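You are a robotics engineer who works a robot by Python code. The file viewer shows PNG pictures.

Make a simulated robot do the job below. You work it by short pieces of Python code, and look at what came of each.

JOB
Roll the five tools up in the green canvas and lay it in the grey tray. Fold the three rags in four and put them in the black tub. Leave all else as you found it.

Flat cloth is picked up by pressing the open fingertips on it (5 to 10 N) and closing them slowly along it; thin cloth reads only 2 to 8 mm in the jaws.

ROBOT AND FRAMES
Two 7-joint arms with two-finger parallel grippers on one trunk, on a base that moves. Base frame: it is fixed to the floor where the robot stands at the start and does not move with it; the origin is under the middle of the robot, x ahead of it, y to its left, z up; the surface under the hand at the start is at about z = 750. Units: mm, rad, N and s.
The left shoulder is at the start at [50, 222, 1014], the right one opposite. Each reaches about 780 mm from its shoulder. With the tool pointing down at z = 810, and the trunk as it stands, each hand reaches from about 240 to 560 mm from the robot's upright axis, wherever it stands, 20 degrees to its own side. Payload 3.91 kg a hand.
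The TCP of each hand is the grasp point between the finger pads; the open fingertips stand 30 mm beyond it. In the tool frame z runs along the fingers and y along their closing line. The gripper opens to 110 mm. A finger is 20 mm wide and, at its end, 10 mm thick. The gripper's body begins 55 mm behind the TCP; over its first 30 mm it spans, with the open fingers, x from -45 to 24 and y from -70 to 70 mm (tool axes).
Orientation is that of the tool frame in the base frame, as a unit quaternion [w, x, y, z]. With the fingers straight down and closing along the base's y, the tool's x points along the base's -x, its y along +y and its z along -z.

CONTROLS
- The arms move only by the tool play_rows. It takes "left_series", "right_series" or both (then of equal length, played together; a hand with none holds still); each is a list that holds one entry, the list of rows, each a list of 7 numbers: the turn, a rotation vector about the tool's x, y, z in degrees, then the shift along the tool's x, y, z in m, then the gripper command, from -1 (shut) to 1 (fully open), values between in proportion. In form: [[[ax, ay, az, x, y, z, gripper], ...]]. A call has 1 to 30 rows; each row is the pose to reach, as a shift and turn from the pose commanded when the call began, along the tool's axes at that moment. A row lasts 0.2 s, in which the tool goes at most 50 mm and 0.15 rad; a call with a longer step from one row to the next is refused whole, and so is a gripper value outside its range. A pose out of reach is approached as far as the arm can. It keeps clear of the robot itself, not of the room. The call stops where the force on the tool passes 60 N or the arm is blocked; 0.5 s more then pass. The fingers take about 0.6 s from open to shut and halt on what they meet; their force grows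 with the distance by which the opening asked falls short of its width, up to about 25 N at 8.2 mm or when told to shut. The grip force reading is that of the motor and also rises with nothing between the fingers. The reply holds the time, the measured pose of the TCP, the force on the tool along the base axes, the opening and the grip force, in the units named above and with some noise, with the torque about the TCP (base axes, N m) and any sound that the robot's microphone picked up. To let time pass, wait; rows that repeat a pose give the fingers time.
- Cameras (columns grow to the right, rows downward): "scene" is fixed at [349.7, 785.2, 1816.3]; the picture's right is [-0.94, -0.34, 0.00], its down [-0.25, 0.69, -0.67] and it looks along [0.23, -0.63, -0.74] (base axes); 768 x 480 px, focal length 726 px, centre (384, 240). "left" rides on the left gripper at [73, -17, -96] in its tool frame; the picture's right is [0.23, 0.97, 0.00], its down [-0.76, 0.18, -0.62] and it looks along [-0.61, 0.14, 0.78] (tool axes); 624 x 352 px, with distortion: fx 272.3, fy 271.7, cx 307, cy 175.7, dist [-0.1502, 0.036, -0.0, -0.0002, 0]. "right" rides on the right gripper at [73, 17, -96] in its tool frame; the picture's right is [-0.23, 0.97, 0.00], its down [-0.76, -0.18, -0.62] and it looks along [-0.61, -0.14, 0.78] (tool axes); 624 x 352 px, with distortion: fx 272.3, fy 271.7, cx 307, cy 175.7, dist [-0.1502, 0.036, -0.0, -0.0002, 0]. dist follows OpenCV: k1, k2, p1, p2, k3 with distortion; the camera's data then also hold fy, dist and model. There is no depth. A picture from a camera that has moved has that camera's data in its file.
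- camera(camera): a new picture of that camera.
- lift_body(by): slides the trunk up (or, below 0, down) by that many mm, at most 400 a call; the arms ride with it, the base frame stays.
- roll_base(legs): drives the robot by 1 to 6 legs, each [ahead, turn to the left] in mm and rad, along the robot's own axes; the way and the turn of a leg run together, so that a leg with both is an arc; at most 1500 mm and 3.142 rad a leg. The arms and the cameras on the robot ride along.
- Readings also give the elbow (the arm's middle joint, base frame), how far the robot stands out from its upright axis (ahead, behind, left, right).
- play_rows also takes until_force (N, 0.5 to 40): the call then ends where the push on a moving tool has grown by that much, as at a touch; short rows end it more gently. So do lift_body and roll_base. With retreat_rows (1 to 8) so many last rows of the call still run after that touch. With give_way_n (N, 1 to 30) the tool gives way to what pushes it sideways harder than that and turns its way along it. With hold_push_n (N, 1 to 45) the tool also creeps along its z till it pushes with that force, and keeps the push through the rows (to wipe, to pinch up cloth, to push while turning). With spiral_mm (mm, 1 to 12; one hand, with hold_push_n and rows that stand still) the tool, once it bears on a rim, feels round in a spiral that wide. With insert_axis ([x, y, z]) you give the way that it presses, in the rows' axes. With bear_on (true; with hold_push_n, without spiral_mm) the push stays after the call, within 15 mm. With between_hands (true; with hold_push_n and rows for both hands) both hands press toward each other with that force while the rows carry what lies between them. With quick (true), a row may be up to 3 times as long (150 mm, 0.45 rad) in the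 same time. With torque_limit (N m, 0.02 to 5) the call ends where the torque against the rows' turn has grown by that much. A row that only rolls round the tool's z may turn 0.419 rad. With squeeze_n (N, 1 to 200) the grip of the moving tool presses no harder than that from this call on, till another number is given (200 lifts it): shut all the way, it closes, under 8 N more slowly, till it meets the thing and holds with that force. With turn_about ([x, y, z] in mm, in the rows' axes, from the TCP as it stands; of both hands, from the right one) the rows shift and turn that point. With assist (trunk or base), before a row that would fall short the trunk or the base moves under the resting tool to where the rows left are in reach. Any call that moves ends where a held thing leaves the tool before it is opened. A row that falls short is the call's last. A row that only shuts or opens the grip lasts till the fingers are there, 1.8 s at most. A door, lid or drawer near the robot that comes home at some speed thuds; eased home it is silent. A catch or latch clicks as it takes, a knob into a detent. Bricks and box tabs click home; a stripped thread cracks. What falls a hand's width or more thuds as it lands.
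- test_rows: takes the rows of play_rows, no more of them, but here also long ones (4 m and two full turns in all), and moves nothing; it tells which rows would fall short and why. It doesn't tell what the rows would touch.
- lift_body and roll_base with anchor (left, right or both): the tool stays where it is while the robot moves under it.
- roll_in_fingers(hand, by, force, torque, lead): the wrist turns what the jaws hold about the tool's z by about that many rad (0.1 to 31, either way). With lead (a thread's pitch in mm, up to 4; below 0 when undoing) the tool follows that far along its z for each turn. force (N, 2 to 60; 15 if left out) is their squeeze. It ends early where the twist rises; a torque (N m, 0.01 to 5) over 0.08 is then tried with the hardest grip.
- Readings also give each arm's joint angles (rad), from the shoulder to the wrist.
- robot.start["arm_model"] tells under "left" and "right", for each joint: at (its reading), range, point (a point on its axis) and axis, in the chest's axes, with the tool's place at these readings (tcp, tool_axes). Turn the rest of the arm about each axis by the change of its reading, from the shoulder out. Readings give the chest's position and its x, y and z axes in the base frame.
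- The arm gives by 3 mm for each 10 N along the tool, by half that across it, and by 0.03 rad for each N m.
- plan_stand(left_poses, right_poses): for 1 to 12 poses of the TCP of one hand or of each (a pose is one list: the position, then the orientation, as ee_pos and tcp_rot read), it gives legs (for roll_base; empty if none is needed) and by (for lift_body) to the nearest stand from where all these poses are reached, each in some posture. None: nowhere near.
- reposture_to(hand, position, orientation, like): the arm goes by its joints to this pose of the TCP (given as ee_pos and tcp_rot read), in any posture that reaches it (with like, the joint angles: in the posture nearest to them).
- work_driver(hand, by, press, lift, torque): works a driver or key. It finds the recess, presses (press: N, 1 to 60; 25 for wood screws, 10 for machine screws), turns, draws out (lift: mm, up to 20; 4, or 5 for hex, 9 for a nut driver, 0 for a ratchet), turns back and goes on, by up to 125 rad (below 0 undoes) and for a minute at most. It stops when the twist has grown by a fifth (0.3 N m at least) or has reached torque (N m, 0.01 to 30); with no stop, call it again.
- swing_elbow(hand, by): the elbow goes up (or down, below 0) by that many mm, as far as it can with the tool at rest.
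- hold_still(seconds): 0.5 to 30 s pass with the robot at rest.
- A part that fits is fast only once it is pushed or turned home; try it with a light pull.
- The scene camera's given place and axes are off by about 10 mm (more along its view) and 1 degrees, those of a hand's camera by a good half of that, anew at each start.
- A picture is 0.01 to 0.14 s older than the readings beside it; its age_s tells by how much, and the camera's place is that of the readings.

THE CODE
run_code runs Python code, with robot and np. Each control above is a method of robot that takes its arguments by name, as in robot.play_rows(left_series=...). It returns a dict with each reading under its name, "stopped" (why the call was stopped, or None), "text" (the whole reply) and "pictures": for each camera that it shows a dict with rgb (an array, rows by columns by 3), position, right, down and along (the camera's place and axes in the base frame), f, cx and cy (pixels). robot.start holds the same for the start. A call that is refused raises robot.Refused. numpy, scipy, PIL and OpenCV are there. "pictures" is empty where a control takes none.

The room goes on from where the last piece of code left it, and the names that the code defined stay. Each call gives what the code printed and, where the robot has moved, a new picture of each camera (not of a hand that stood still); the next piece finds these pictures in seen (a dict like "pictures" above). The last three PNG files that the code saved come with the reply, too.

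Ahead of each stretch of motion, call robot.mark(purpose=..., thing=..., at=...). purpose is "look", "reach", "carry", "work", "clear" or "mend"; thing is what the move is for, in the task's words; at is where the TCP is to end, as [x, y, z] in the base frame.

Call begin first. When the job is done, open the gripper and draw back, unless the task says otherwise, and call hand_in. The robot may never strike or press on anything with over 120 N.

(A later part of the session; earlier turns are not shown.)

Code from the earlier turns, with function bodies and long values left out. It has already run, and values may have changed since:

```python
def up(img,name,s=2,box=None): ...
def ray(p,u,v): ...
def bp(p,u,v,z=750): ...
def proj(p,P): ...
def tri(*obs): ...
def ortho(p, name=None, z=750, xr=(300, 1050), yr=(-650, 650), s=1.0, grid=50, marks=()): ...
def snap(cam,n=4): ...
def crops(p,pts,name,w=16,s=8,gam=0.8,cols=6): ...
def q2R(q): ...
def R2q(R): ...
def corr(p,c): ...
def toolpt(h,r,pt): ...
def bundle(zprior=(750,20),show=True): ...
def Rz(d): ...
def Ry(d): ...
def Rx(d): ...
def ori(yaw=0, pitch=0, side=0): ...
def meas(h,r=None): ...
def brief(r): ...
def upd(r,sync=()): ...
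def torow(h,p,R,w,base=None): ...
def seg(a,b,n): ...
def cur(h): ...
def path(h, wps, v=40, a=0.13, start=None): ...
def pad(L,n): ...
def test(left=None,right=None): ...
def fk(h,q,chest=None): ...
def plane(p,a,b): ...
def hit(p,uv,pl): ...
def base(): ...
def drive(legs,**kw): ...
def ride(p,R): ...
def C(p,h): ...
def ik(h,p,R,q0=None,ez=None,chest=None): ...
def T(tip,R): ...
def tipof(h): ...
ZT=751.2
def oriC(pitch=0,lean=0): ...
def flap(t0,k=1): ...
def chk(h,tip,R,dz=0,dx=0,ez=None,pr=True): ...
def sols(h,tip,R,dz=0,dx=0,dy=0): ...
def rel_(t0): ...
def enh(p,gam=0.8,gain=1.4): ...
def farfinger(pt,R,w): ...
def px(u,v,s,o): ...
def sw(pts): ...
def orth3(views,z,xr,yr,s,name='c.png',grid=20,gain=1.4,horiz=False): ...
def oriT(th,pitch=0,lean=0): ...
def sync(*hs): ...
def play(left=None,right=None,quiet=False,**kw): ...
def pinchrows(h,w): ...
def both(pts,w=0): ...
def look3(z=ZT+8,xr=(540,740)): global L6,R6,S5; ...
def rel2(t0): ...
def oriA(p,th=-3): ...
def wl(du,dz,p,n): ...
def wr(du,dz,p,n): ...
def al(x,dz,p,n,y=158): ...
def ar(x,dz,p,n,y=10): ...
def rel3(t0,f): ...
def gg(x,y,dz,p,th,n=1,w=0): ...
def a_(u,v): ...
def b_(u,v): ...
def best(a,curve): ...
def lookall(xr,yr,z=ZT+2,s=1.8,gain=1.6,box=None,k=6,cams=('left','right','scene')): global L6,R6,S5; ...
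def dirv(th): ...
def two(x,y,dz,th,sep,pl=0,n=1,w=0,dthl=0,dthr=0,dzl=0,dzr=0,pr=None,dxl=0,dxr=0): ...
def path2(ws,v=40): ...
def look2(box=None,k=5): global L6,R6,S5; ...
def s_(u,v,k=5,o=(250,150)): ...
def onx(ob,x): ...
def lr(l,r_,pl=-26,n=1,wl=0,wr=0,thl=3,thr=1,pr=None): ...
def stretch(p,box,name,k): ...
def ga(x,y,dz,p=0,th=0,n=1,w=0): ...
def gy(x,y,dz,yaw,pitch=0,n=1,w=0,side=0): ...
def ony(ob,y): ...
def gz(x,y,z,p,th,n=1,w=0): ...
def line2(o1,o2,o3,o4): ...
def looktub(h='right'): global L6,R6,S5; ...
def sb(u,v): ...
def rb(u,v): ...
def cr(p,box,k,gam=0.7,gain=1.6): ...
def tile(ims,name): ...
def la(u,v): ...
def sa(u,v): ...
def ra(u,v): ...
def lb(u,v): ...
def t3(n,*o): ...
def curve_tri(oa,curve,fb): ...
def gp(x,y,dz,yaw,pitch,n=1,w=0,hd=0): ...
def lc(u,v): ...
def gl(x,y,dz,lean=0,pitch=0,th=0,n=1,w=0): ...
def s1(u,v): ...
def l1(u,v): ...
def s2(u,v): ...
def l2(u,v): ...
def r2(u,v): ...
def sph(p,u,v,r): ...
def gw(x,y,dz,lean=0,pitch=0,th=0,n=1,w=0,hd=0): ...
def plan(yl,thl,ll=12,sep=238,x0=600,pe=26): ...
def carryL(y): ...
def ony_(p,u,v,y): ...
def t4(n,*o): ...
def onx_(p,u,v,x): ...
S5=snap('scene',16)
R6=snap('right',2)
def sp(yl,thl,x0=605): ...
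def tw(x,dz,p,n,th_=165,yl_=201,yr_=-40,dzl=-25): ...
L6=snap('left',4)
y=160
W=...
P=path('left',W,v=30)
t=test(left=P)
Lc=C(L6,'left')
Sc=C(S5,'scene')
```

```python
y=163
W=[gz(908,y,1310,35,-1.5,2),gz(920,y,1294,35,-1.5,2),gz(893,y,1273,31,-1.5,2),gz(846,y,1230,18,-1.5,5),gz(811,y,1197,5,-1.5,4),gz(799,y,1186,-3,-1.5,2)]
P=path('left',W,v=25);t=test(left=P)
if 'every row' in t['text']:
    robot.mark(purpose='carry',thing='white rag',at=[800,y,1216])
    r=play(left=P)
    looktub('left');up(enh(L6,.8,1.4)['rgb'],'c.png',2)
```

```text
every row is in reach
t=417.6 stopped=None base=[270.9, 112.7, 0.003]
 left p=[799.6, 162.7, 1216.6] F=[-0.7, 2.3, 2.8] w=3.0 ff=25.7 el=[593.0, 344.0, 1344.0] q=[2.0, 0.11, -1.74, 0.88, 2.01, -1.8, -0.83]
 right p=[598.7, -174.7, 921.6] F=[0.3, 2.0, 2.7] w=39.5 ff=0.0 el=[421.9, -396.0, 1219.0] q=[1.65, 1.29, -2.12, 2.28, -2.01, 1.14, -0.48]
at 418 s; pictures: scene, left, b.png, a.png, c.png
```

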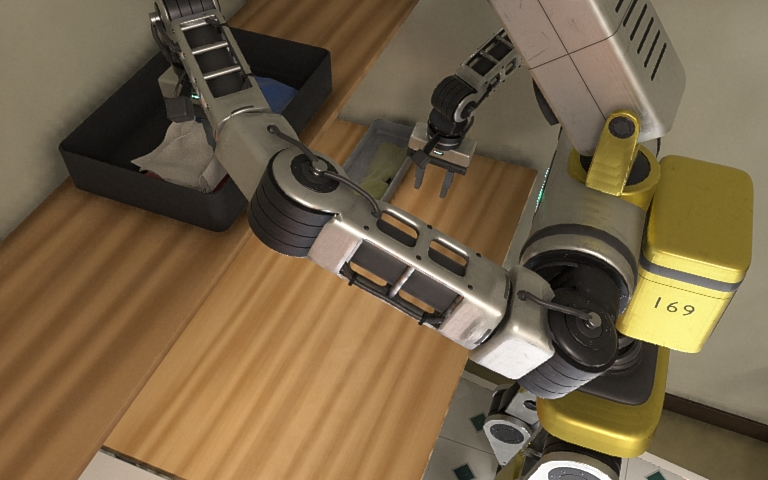

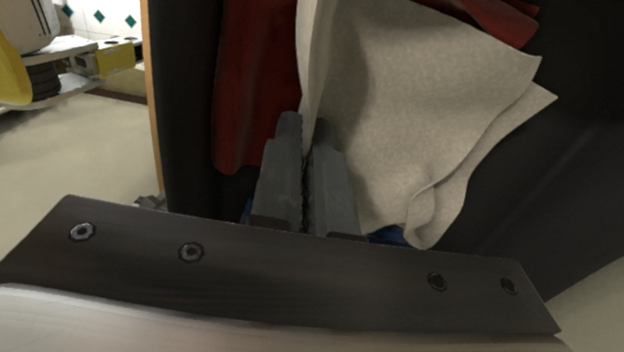

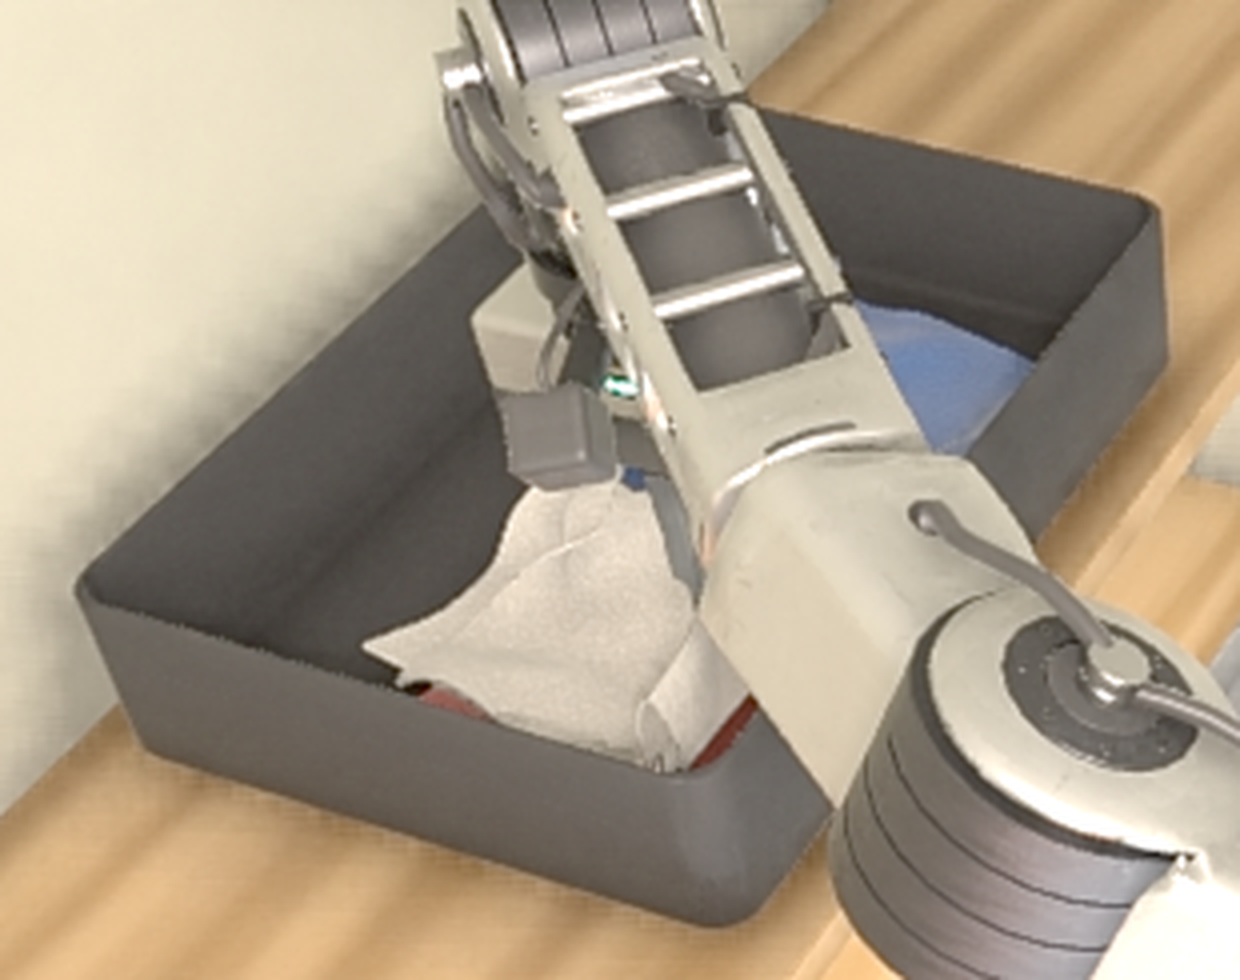

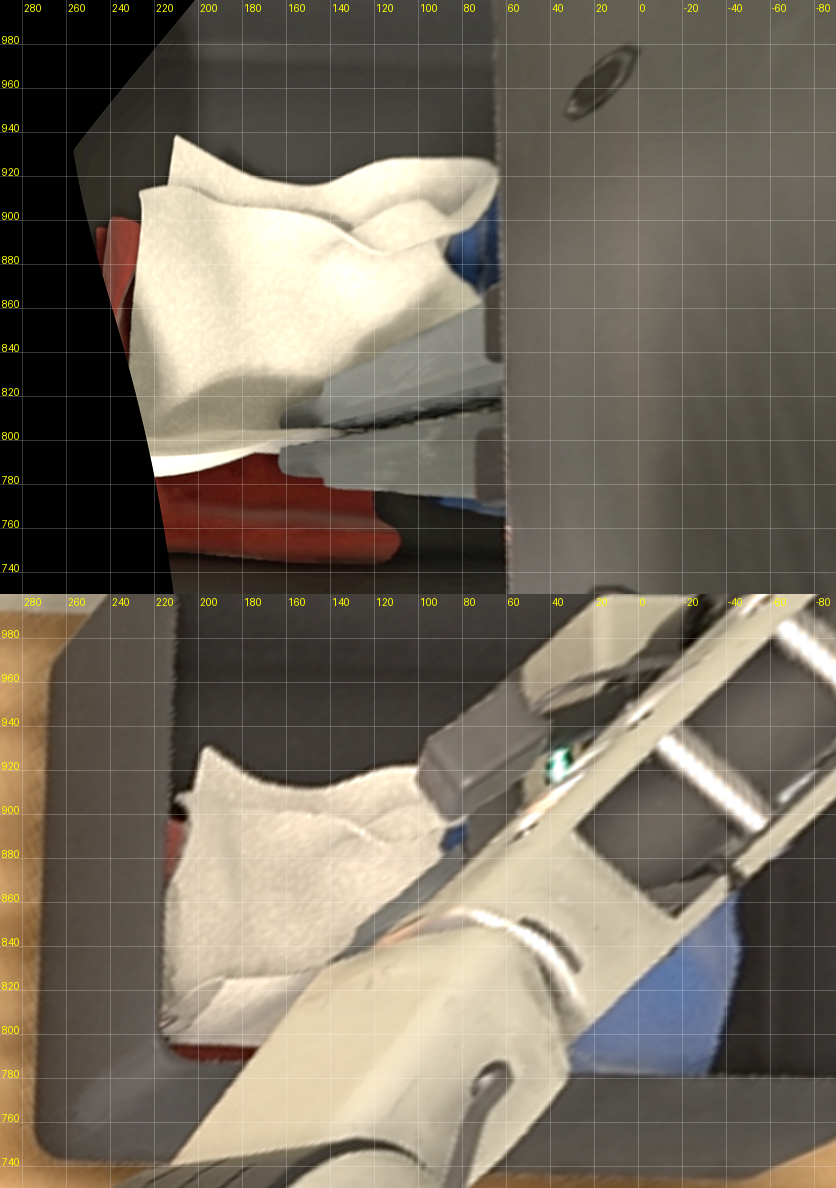

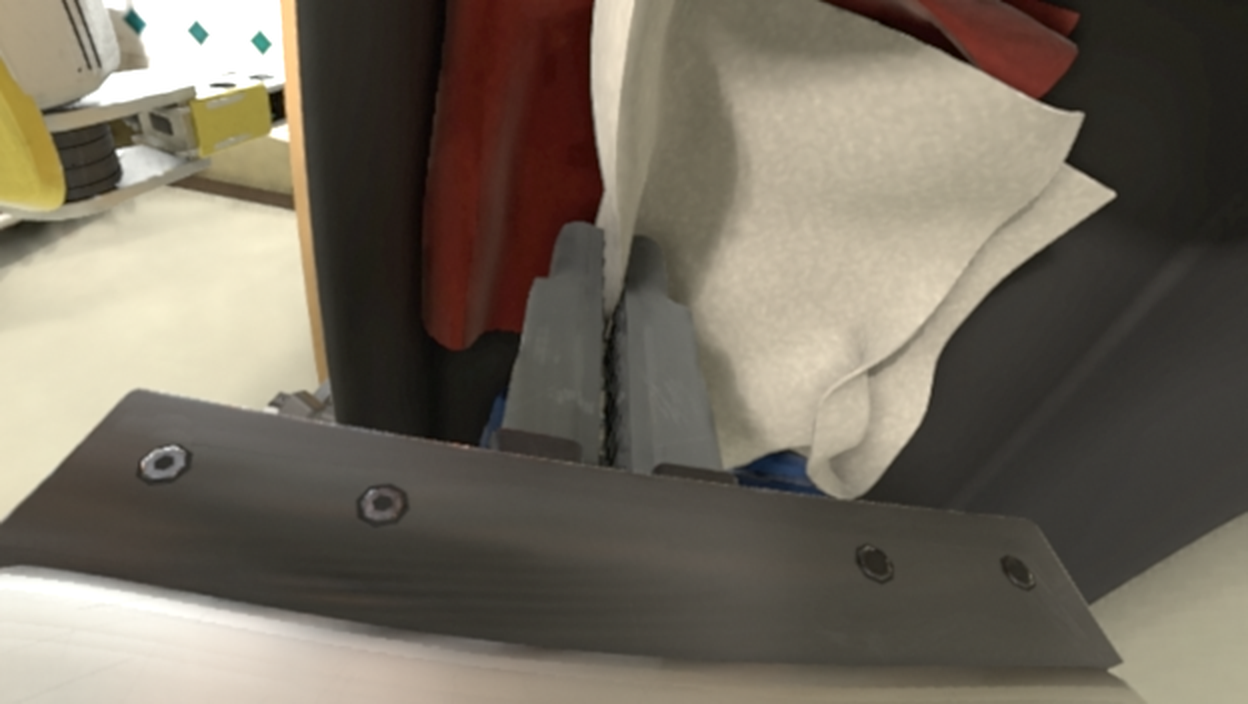

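```python
robot.mark(purpose='clear',thing='white rag',at=[776,y,1300])
P=path('left',[gz(797,y,1185,18,-1.5,3,0),gz(797,y,1185,18,-1.5,2,14),gz(783,y,1200,18,-1.5,3,14),gz(780,y,1228,14,-1.5,2,20),gz(779,y,1275,8,-1.5,2,24)],v=30)
t=test(left=P)
if 'every row' in t['text']:
    r=play(left=P);looktub('left');up(enh(L6,.8,1.4)['rgb'],'c.png',2)
```

```text
every row is in reach
resync left [-1.7 -0.2  0.6]
t=420.7 stopped=None base=[270.9, 112.7, 0.003]
 left p=[773.1, 162.9, 1305.3] F=[1.5, 0.4, -0.1] w=23.8 ff=0.0 el=[562.0, 363.0, 1395.0] q=[2.2, 0.18, -1.7, 1.02, 2.01, -1.79, -0.74]
 right p=[598.7, -174.5, 921.5] F=[0.8, 1.0, 1.0] w=39.5 ff=0.0 el=[421.9, -395.0, 1219.0] q=[1.65, 1.29, -2.12, 2.28, -2.01, 1.14, -0.48]
at 421 s; pictures: scene, left, b.png, a.png, c.png
```

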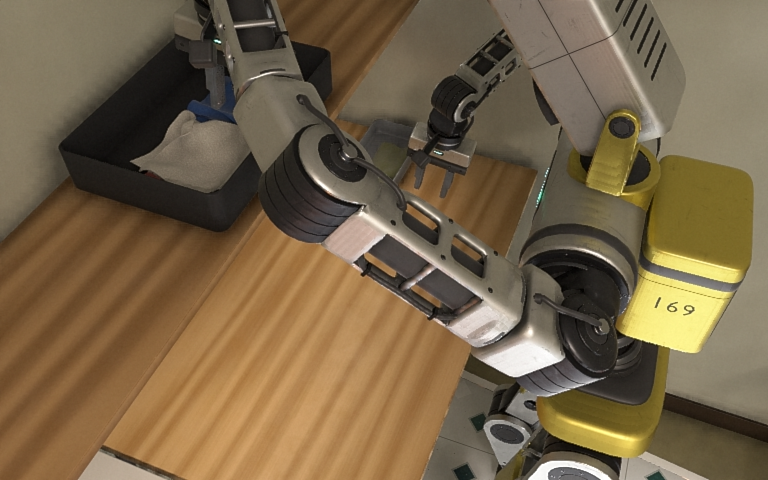

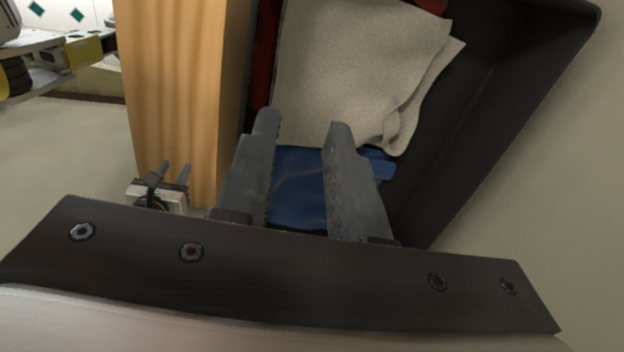

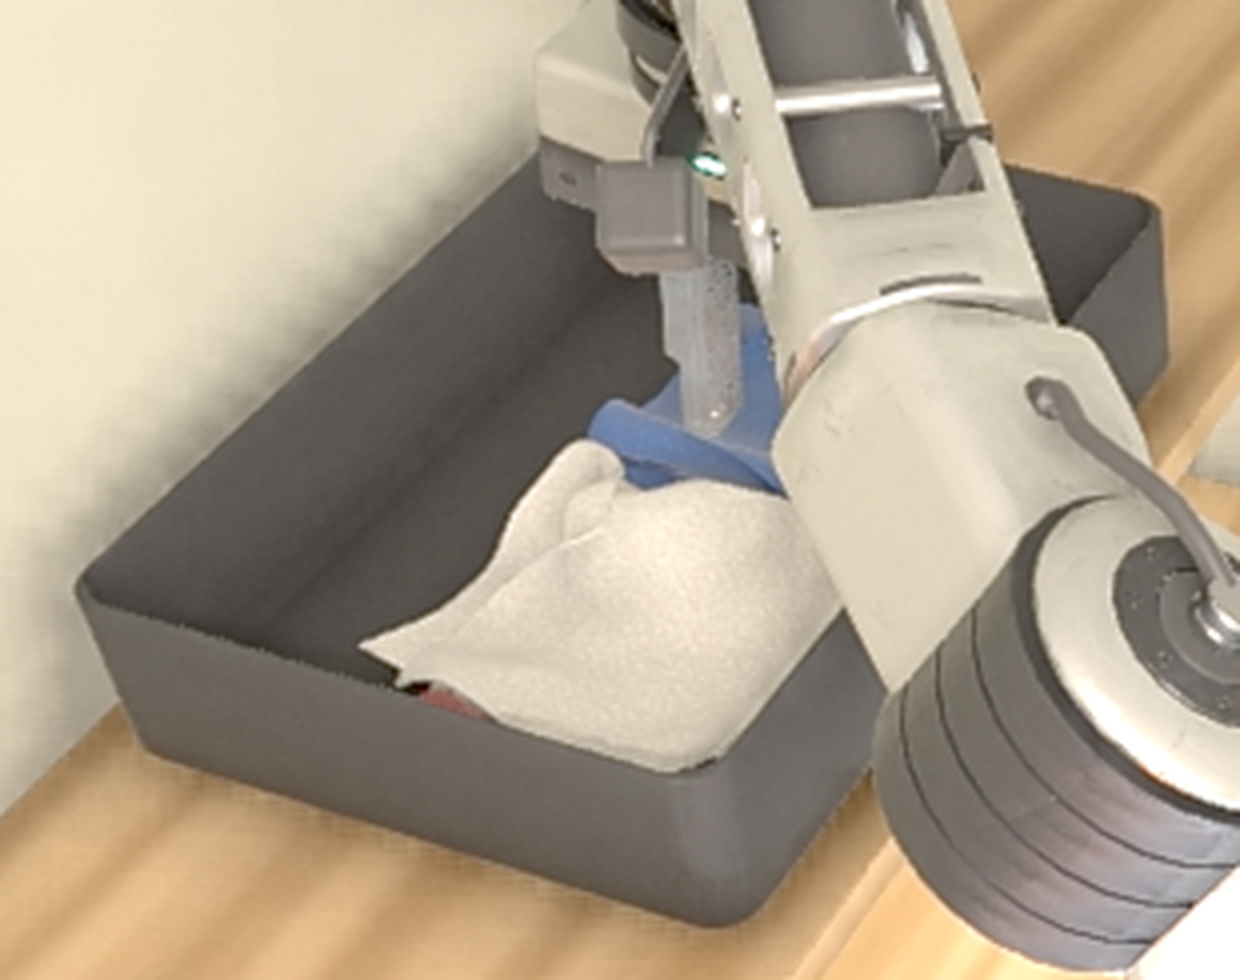

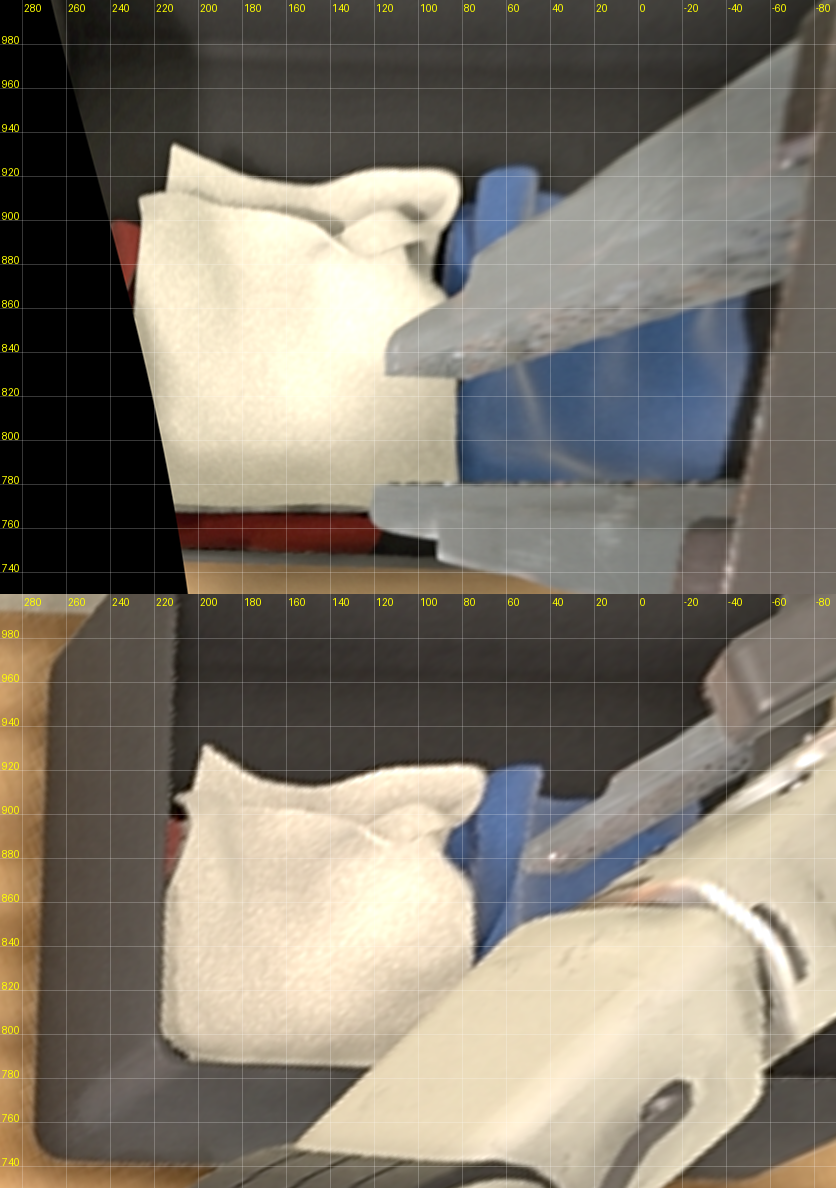

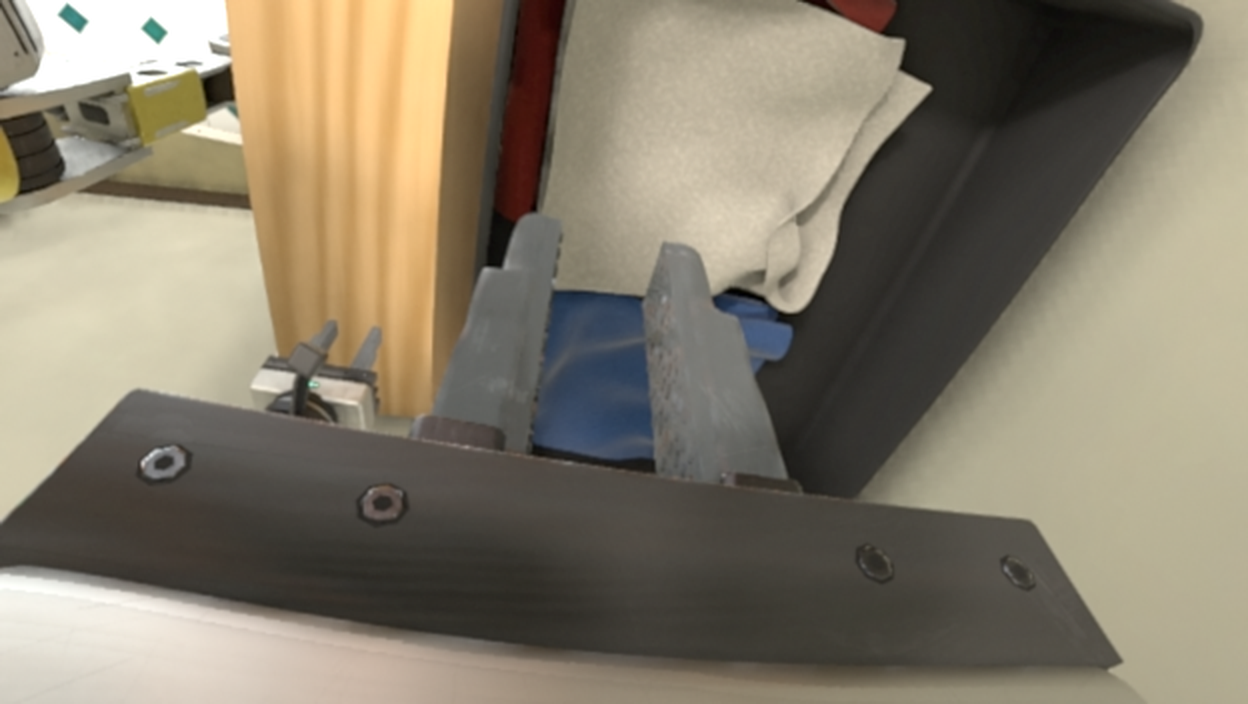

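```python
robot.mark(purpose='clear',thing='white rag',at=[575,340,1130])
Pl=path('left',[gz(660,200,1282,2,-1.5,1,70),gz(600,270,1220,0,-1.5,1,100),gz(575,340,1100,0,-1.5,1,110)],v=42)
c_=cur('right');Pr=path('right',[(c_[0],c_[1],110,4)])
t=test(left=Pl,right=Pr)
if 'every row' in t['text']: r=play(left=Pl,right=Pr)
S5=snap('scene',12);R6=snap('right',8);Rc=C(R6,'right');Sc=C(S5,'scene')
up(enh(S5,0.7,1.6)['rgb'],'a.png',4.5,(50,10,340,240))
tile([cr(S5,(305,110,435,245),6,0.8,1.5)],'b.png')
tile([cr(R6,(380,0,580,250),4.5,0.75,1.6)],'c.png')
```

```text
every row is in reach
t=423.2 stopped=None base=[270.9, 112.7, 0.003]
 left p=[575.5, 341.0, 1129.3] F=[-0.2, 3.0, 0.5] w=107.5 ff=0.1 el=[440.0, 595.0, 1290.0] q=[2.12, 1.16, -1.77, 2.32, 1.93, -1.65, -0.45]
 right p=[598.5, -174.6, 921.6] F=[1.4, 0.2, 0.2] w=110.0 ff=0.0 el=[421.9, -395.0, 1219.0] q=[1.65, 1.29, -2.12, 2.28, -2.01, 1.14, -0.47]
at 423 s; pictures: scene, right, left, a.png, b.png, c.png
```

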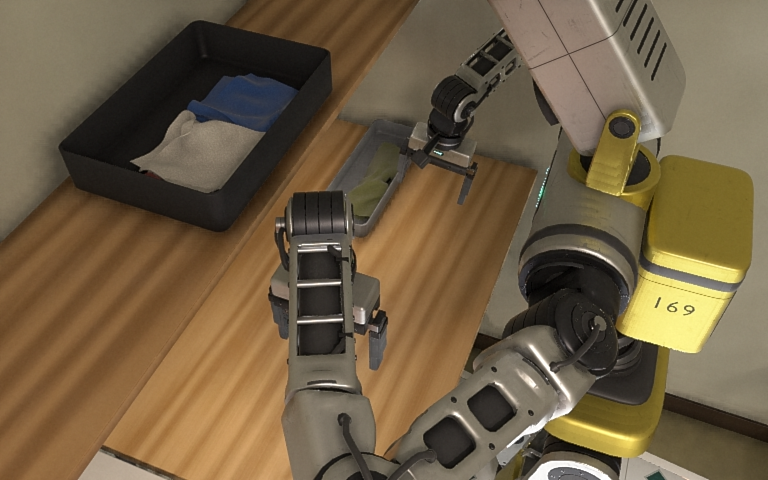

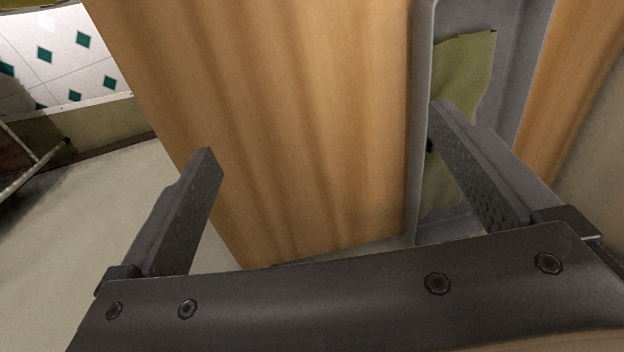

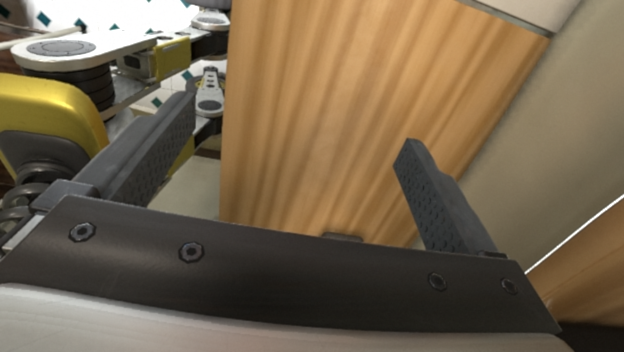

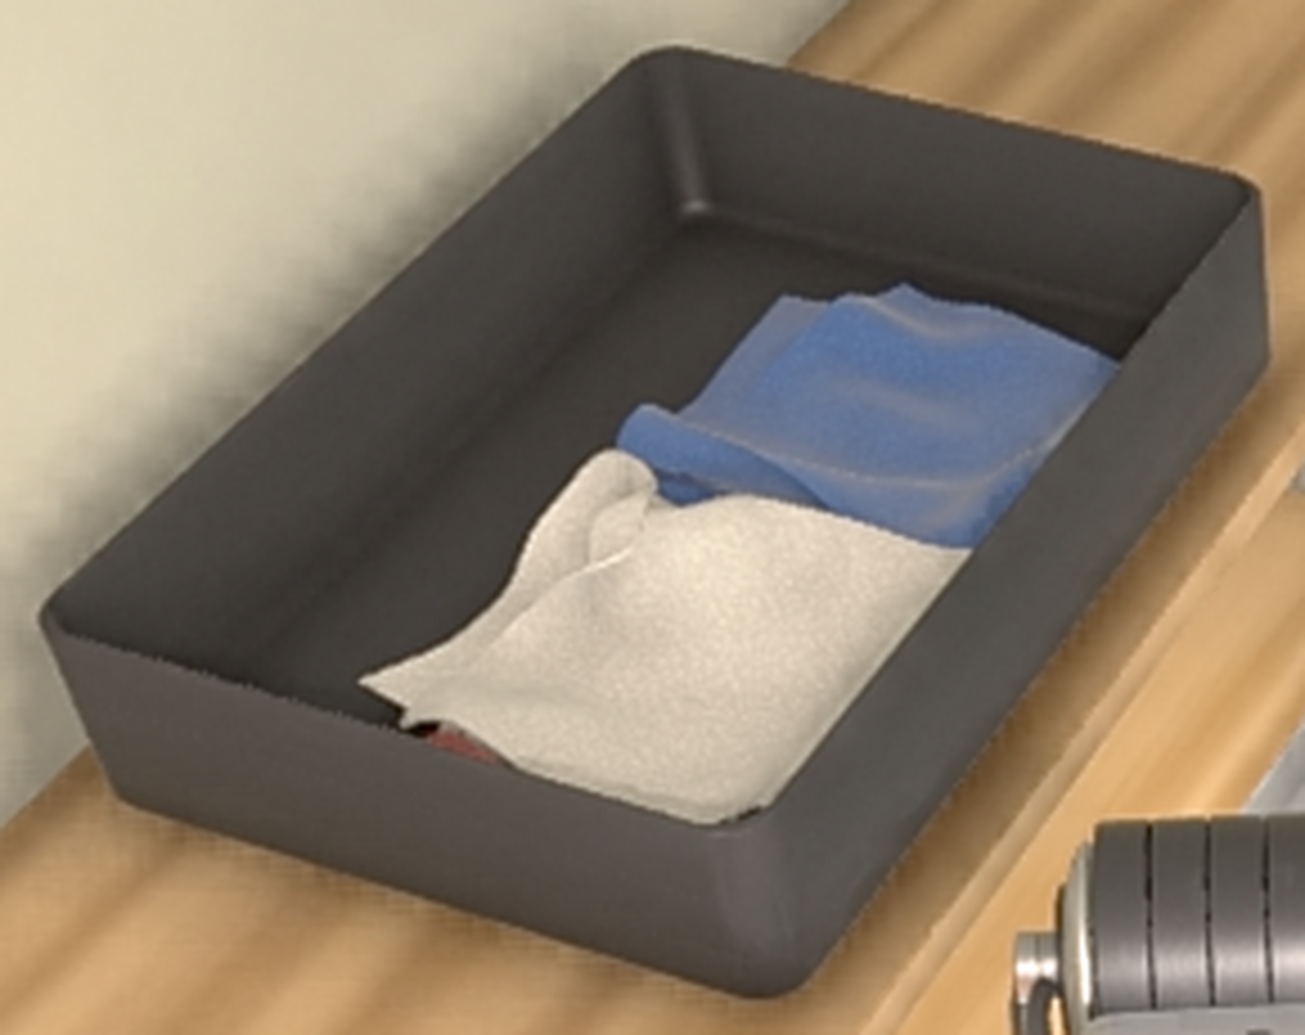

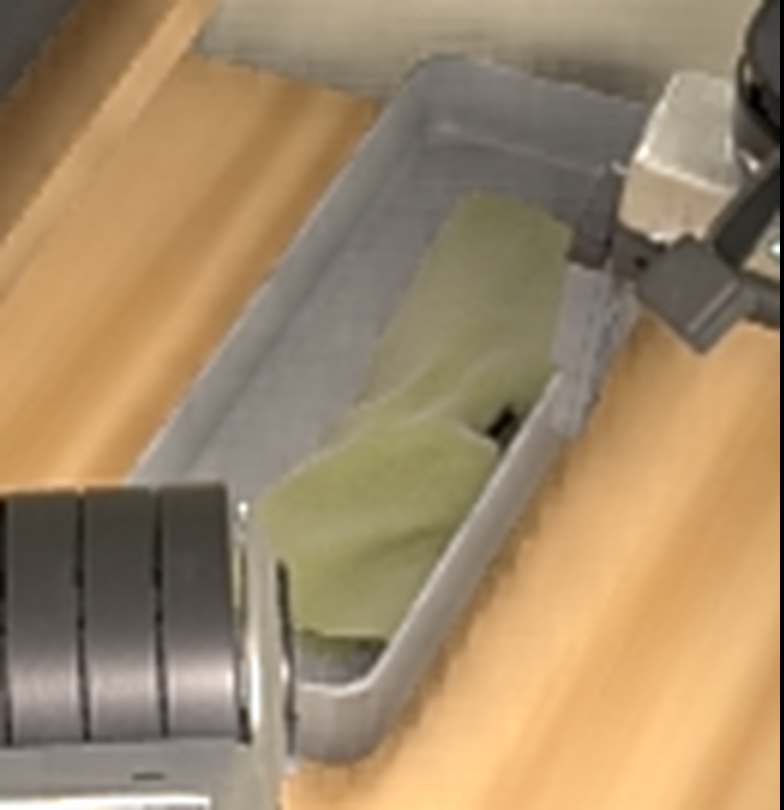

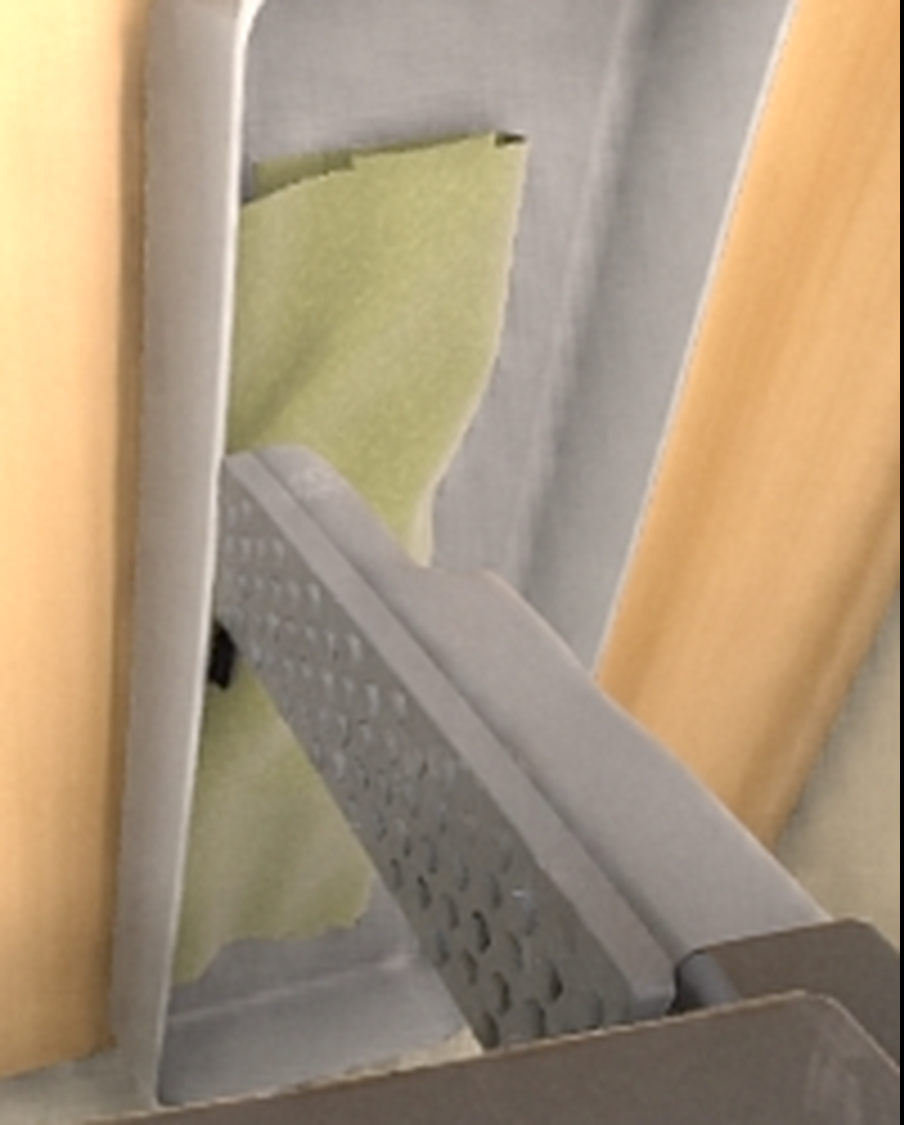

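Request:
hand_in()

```text
Handed in.
```

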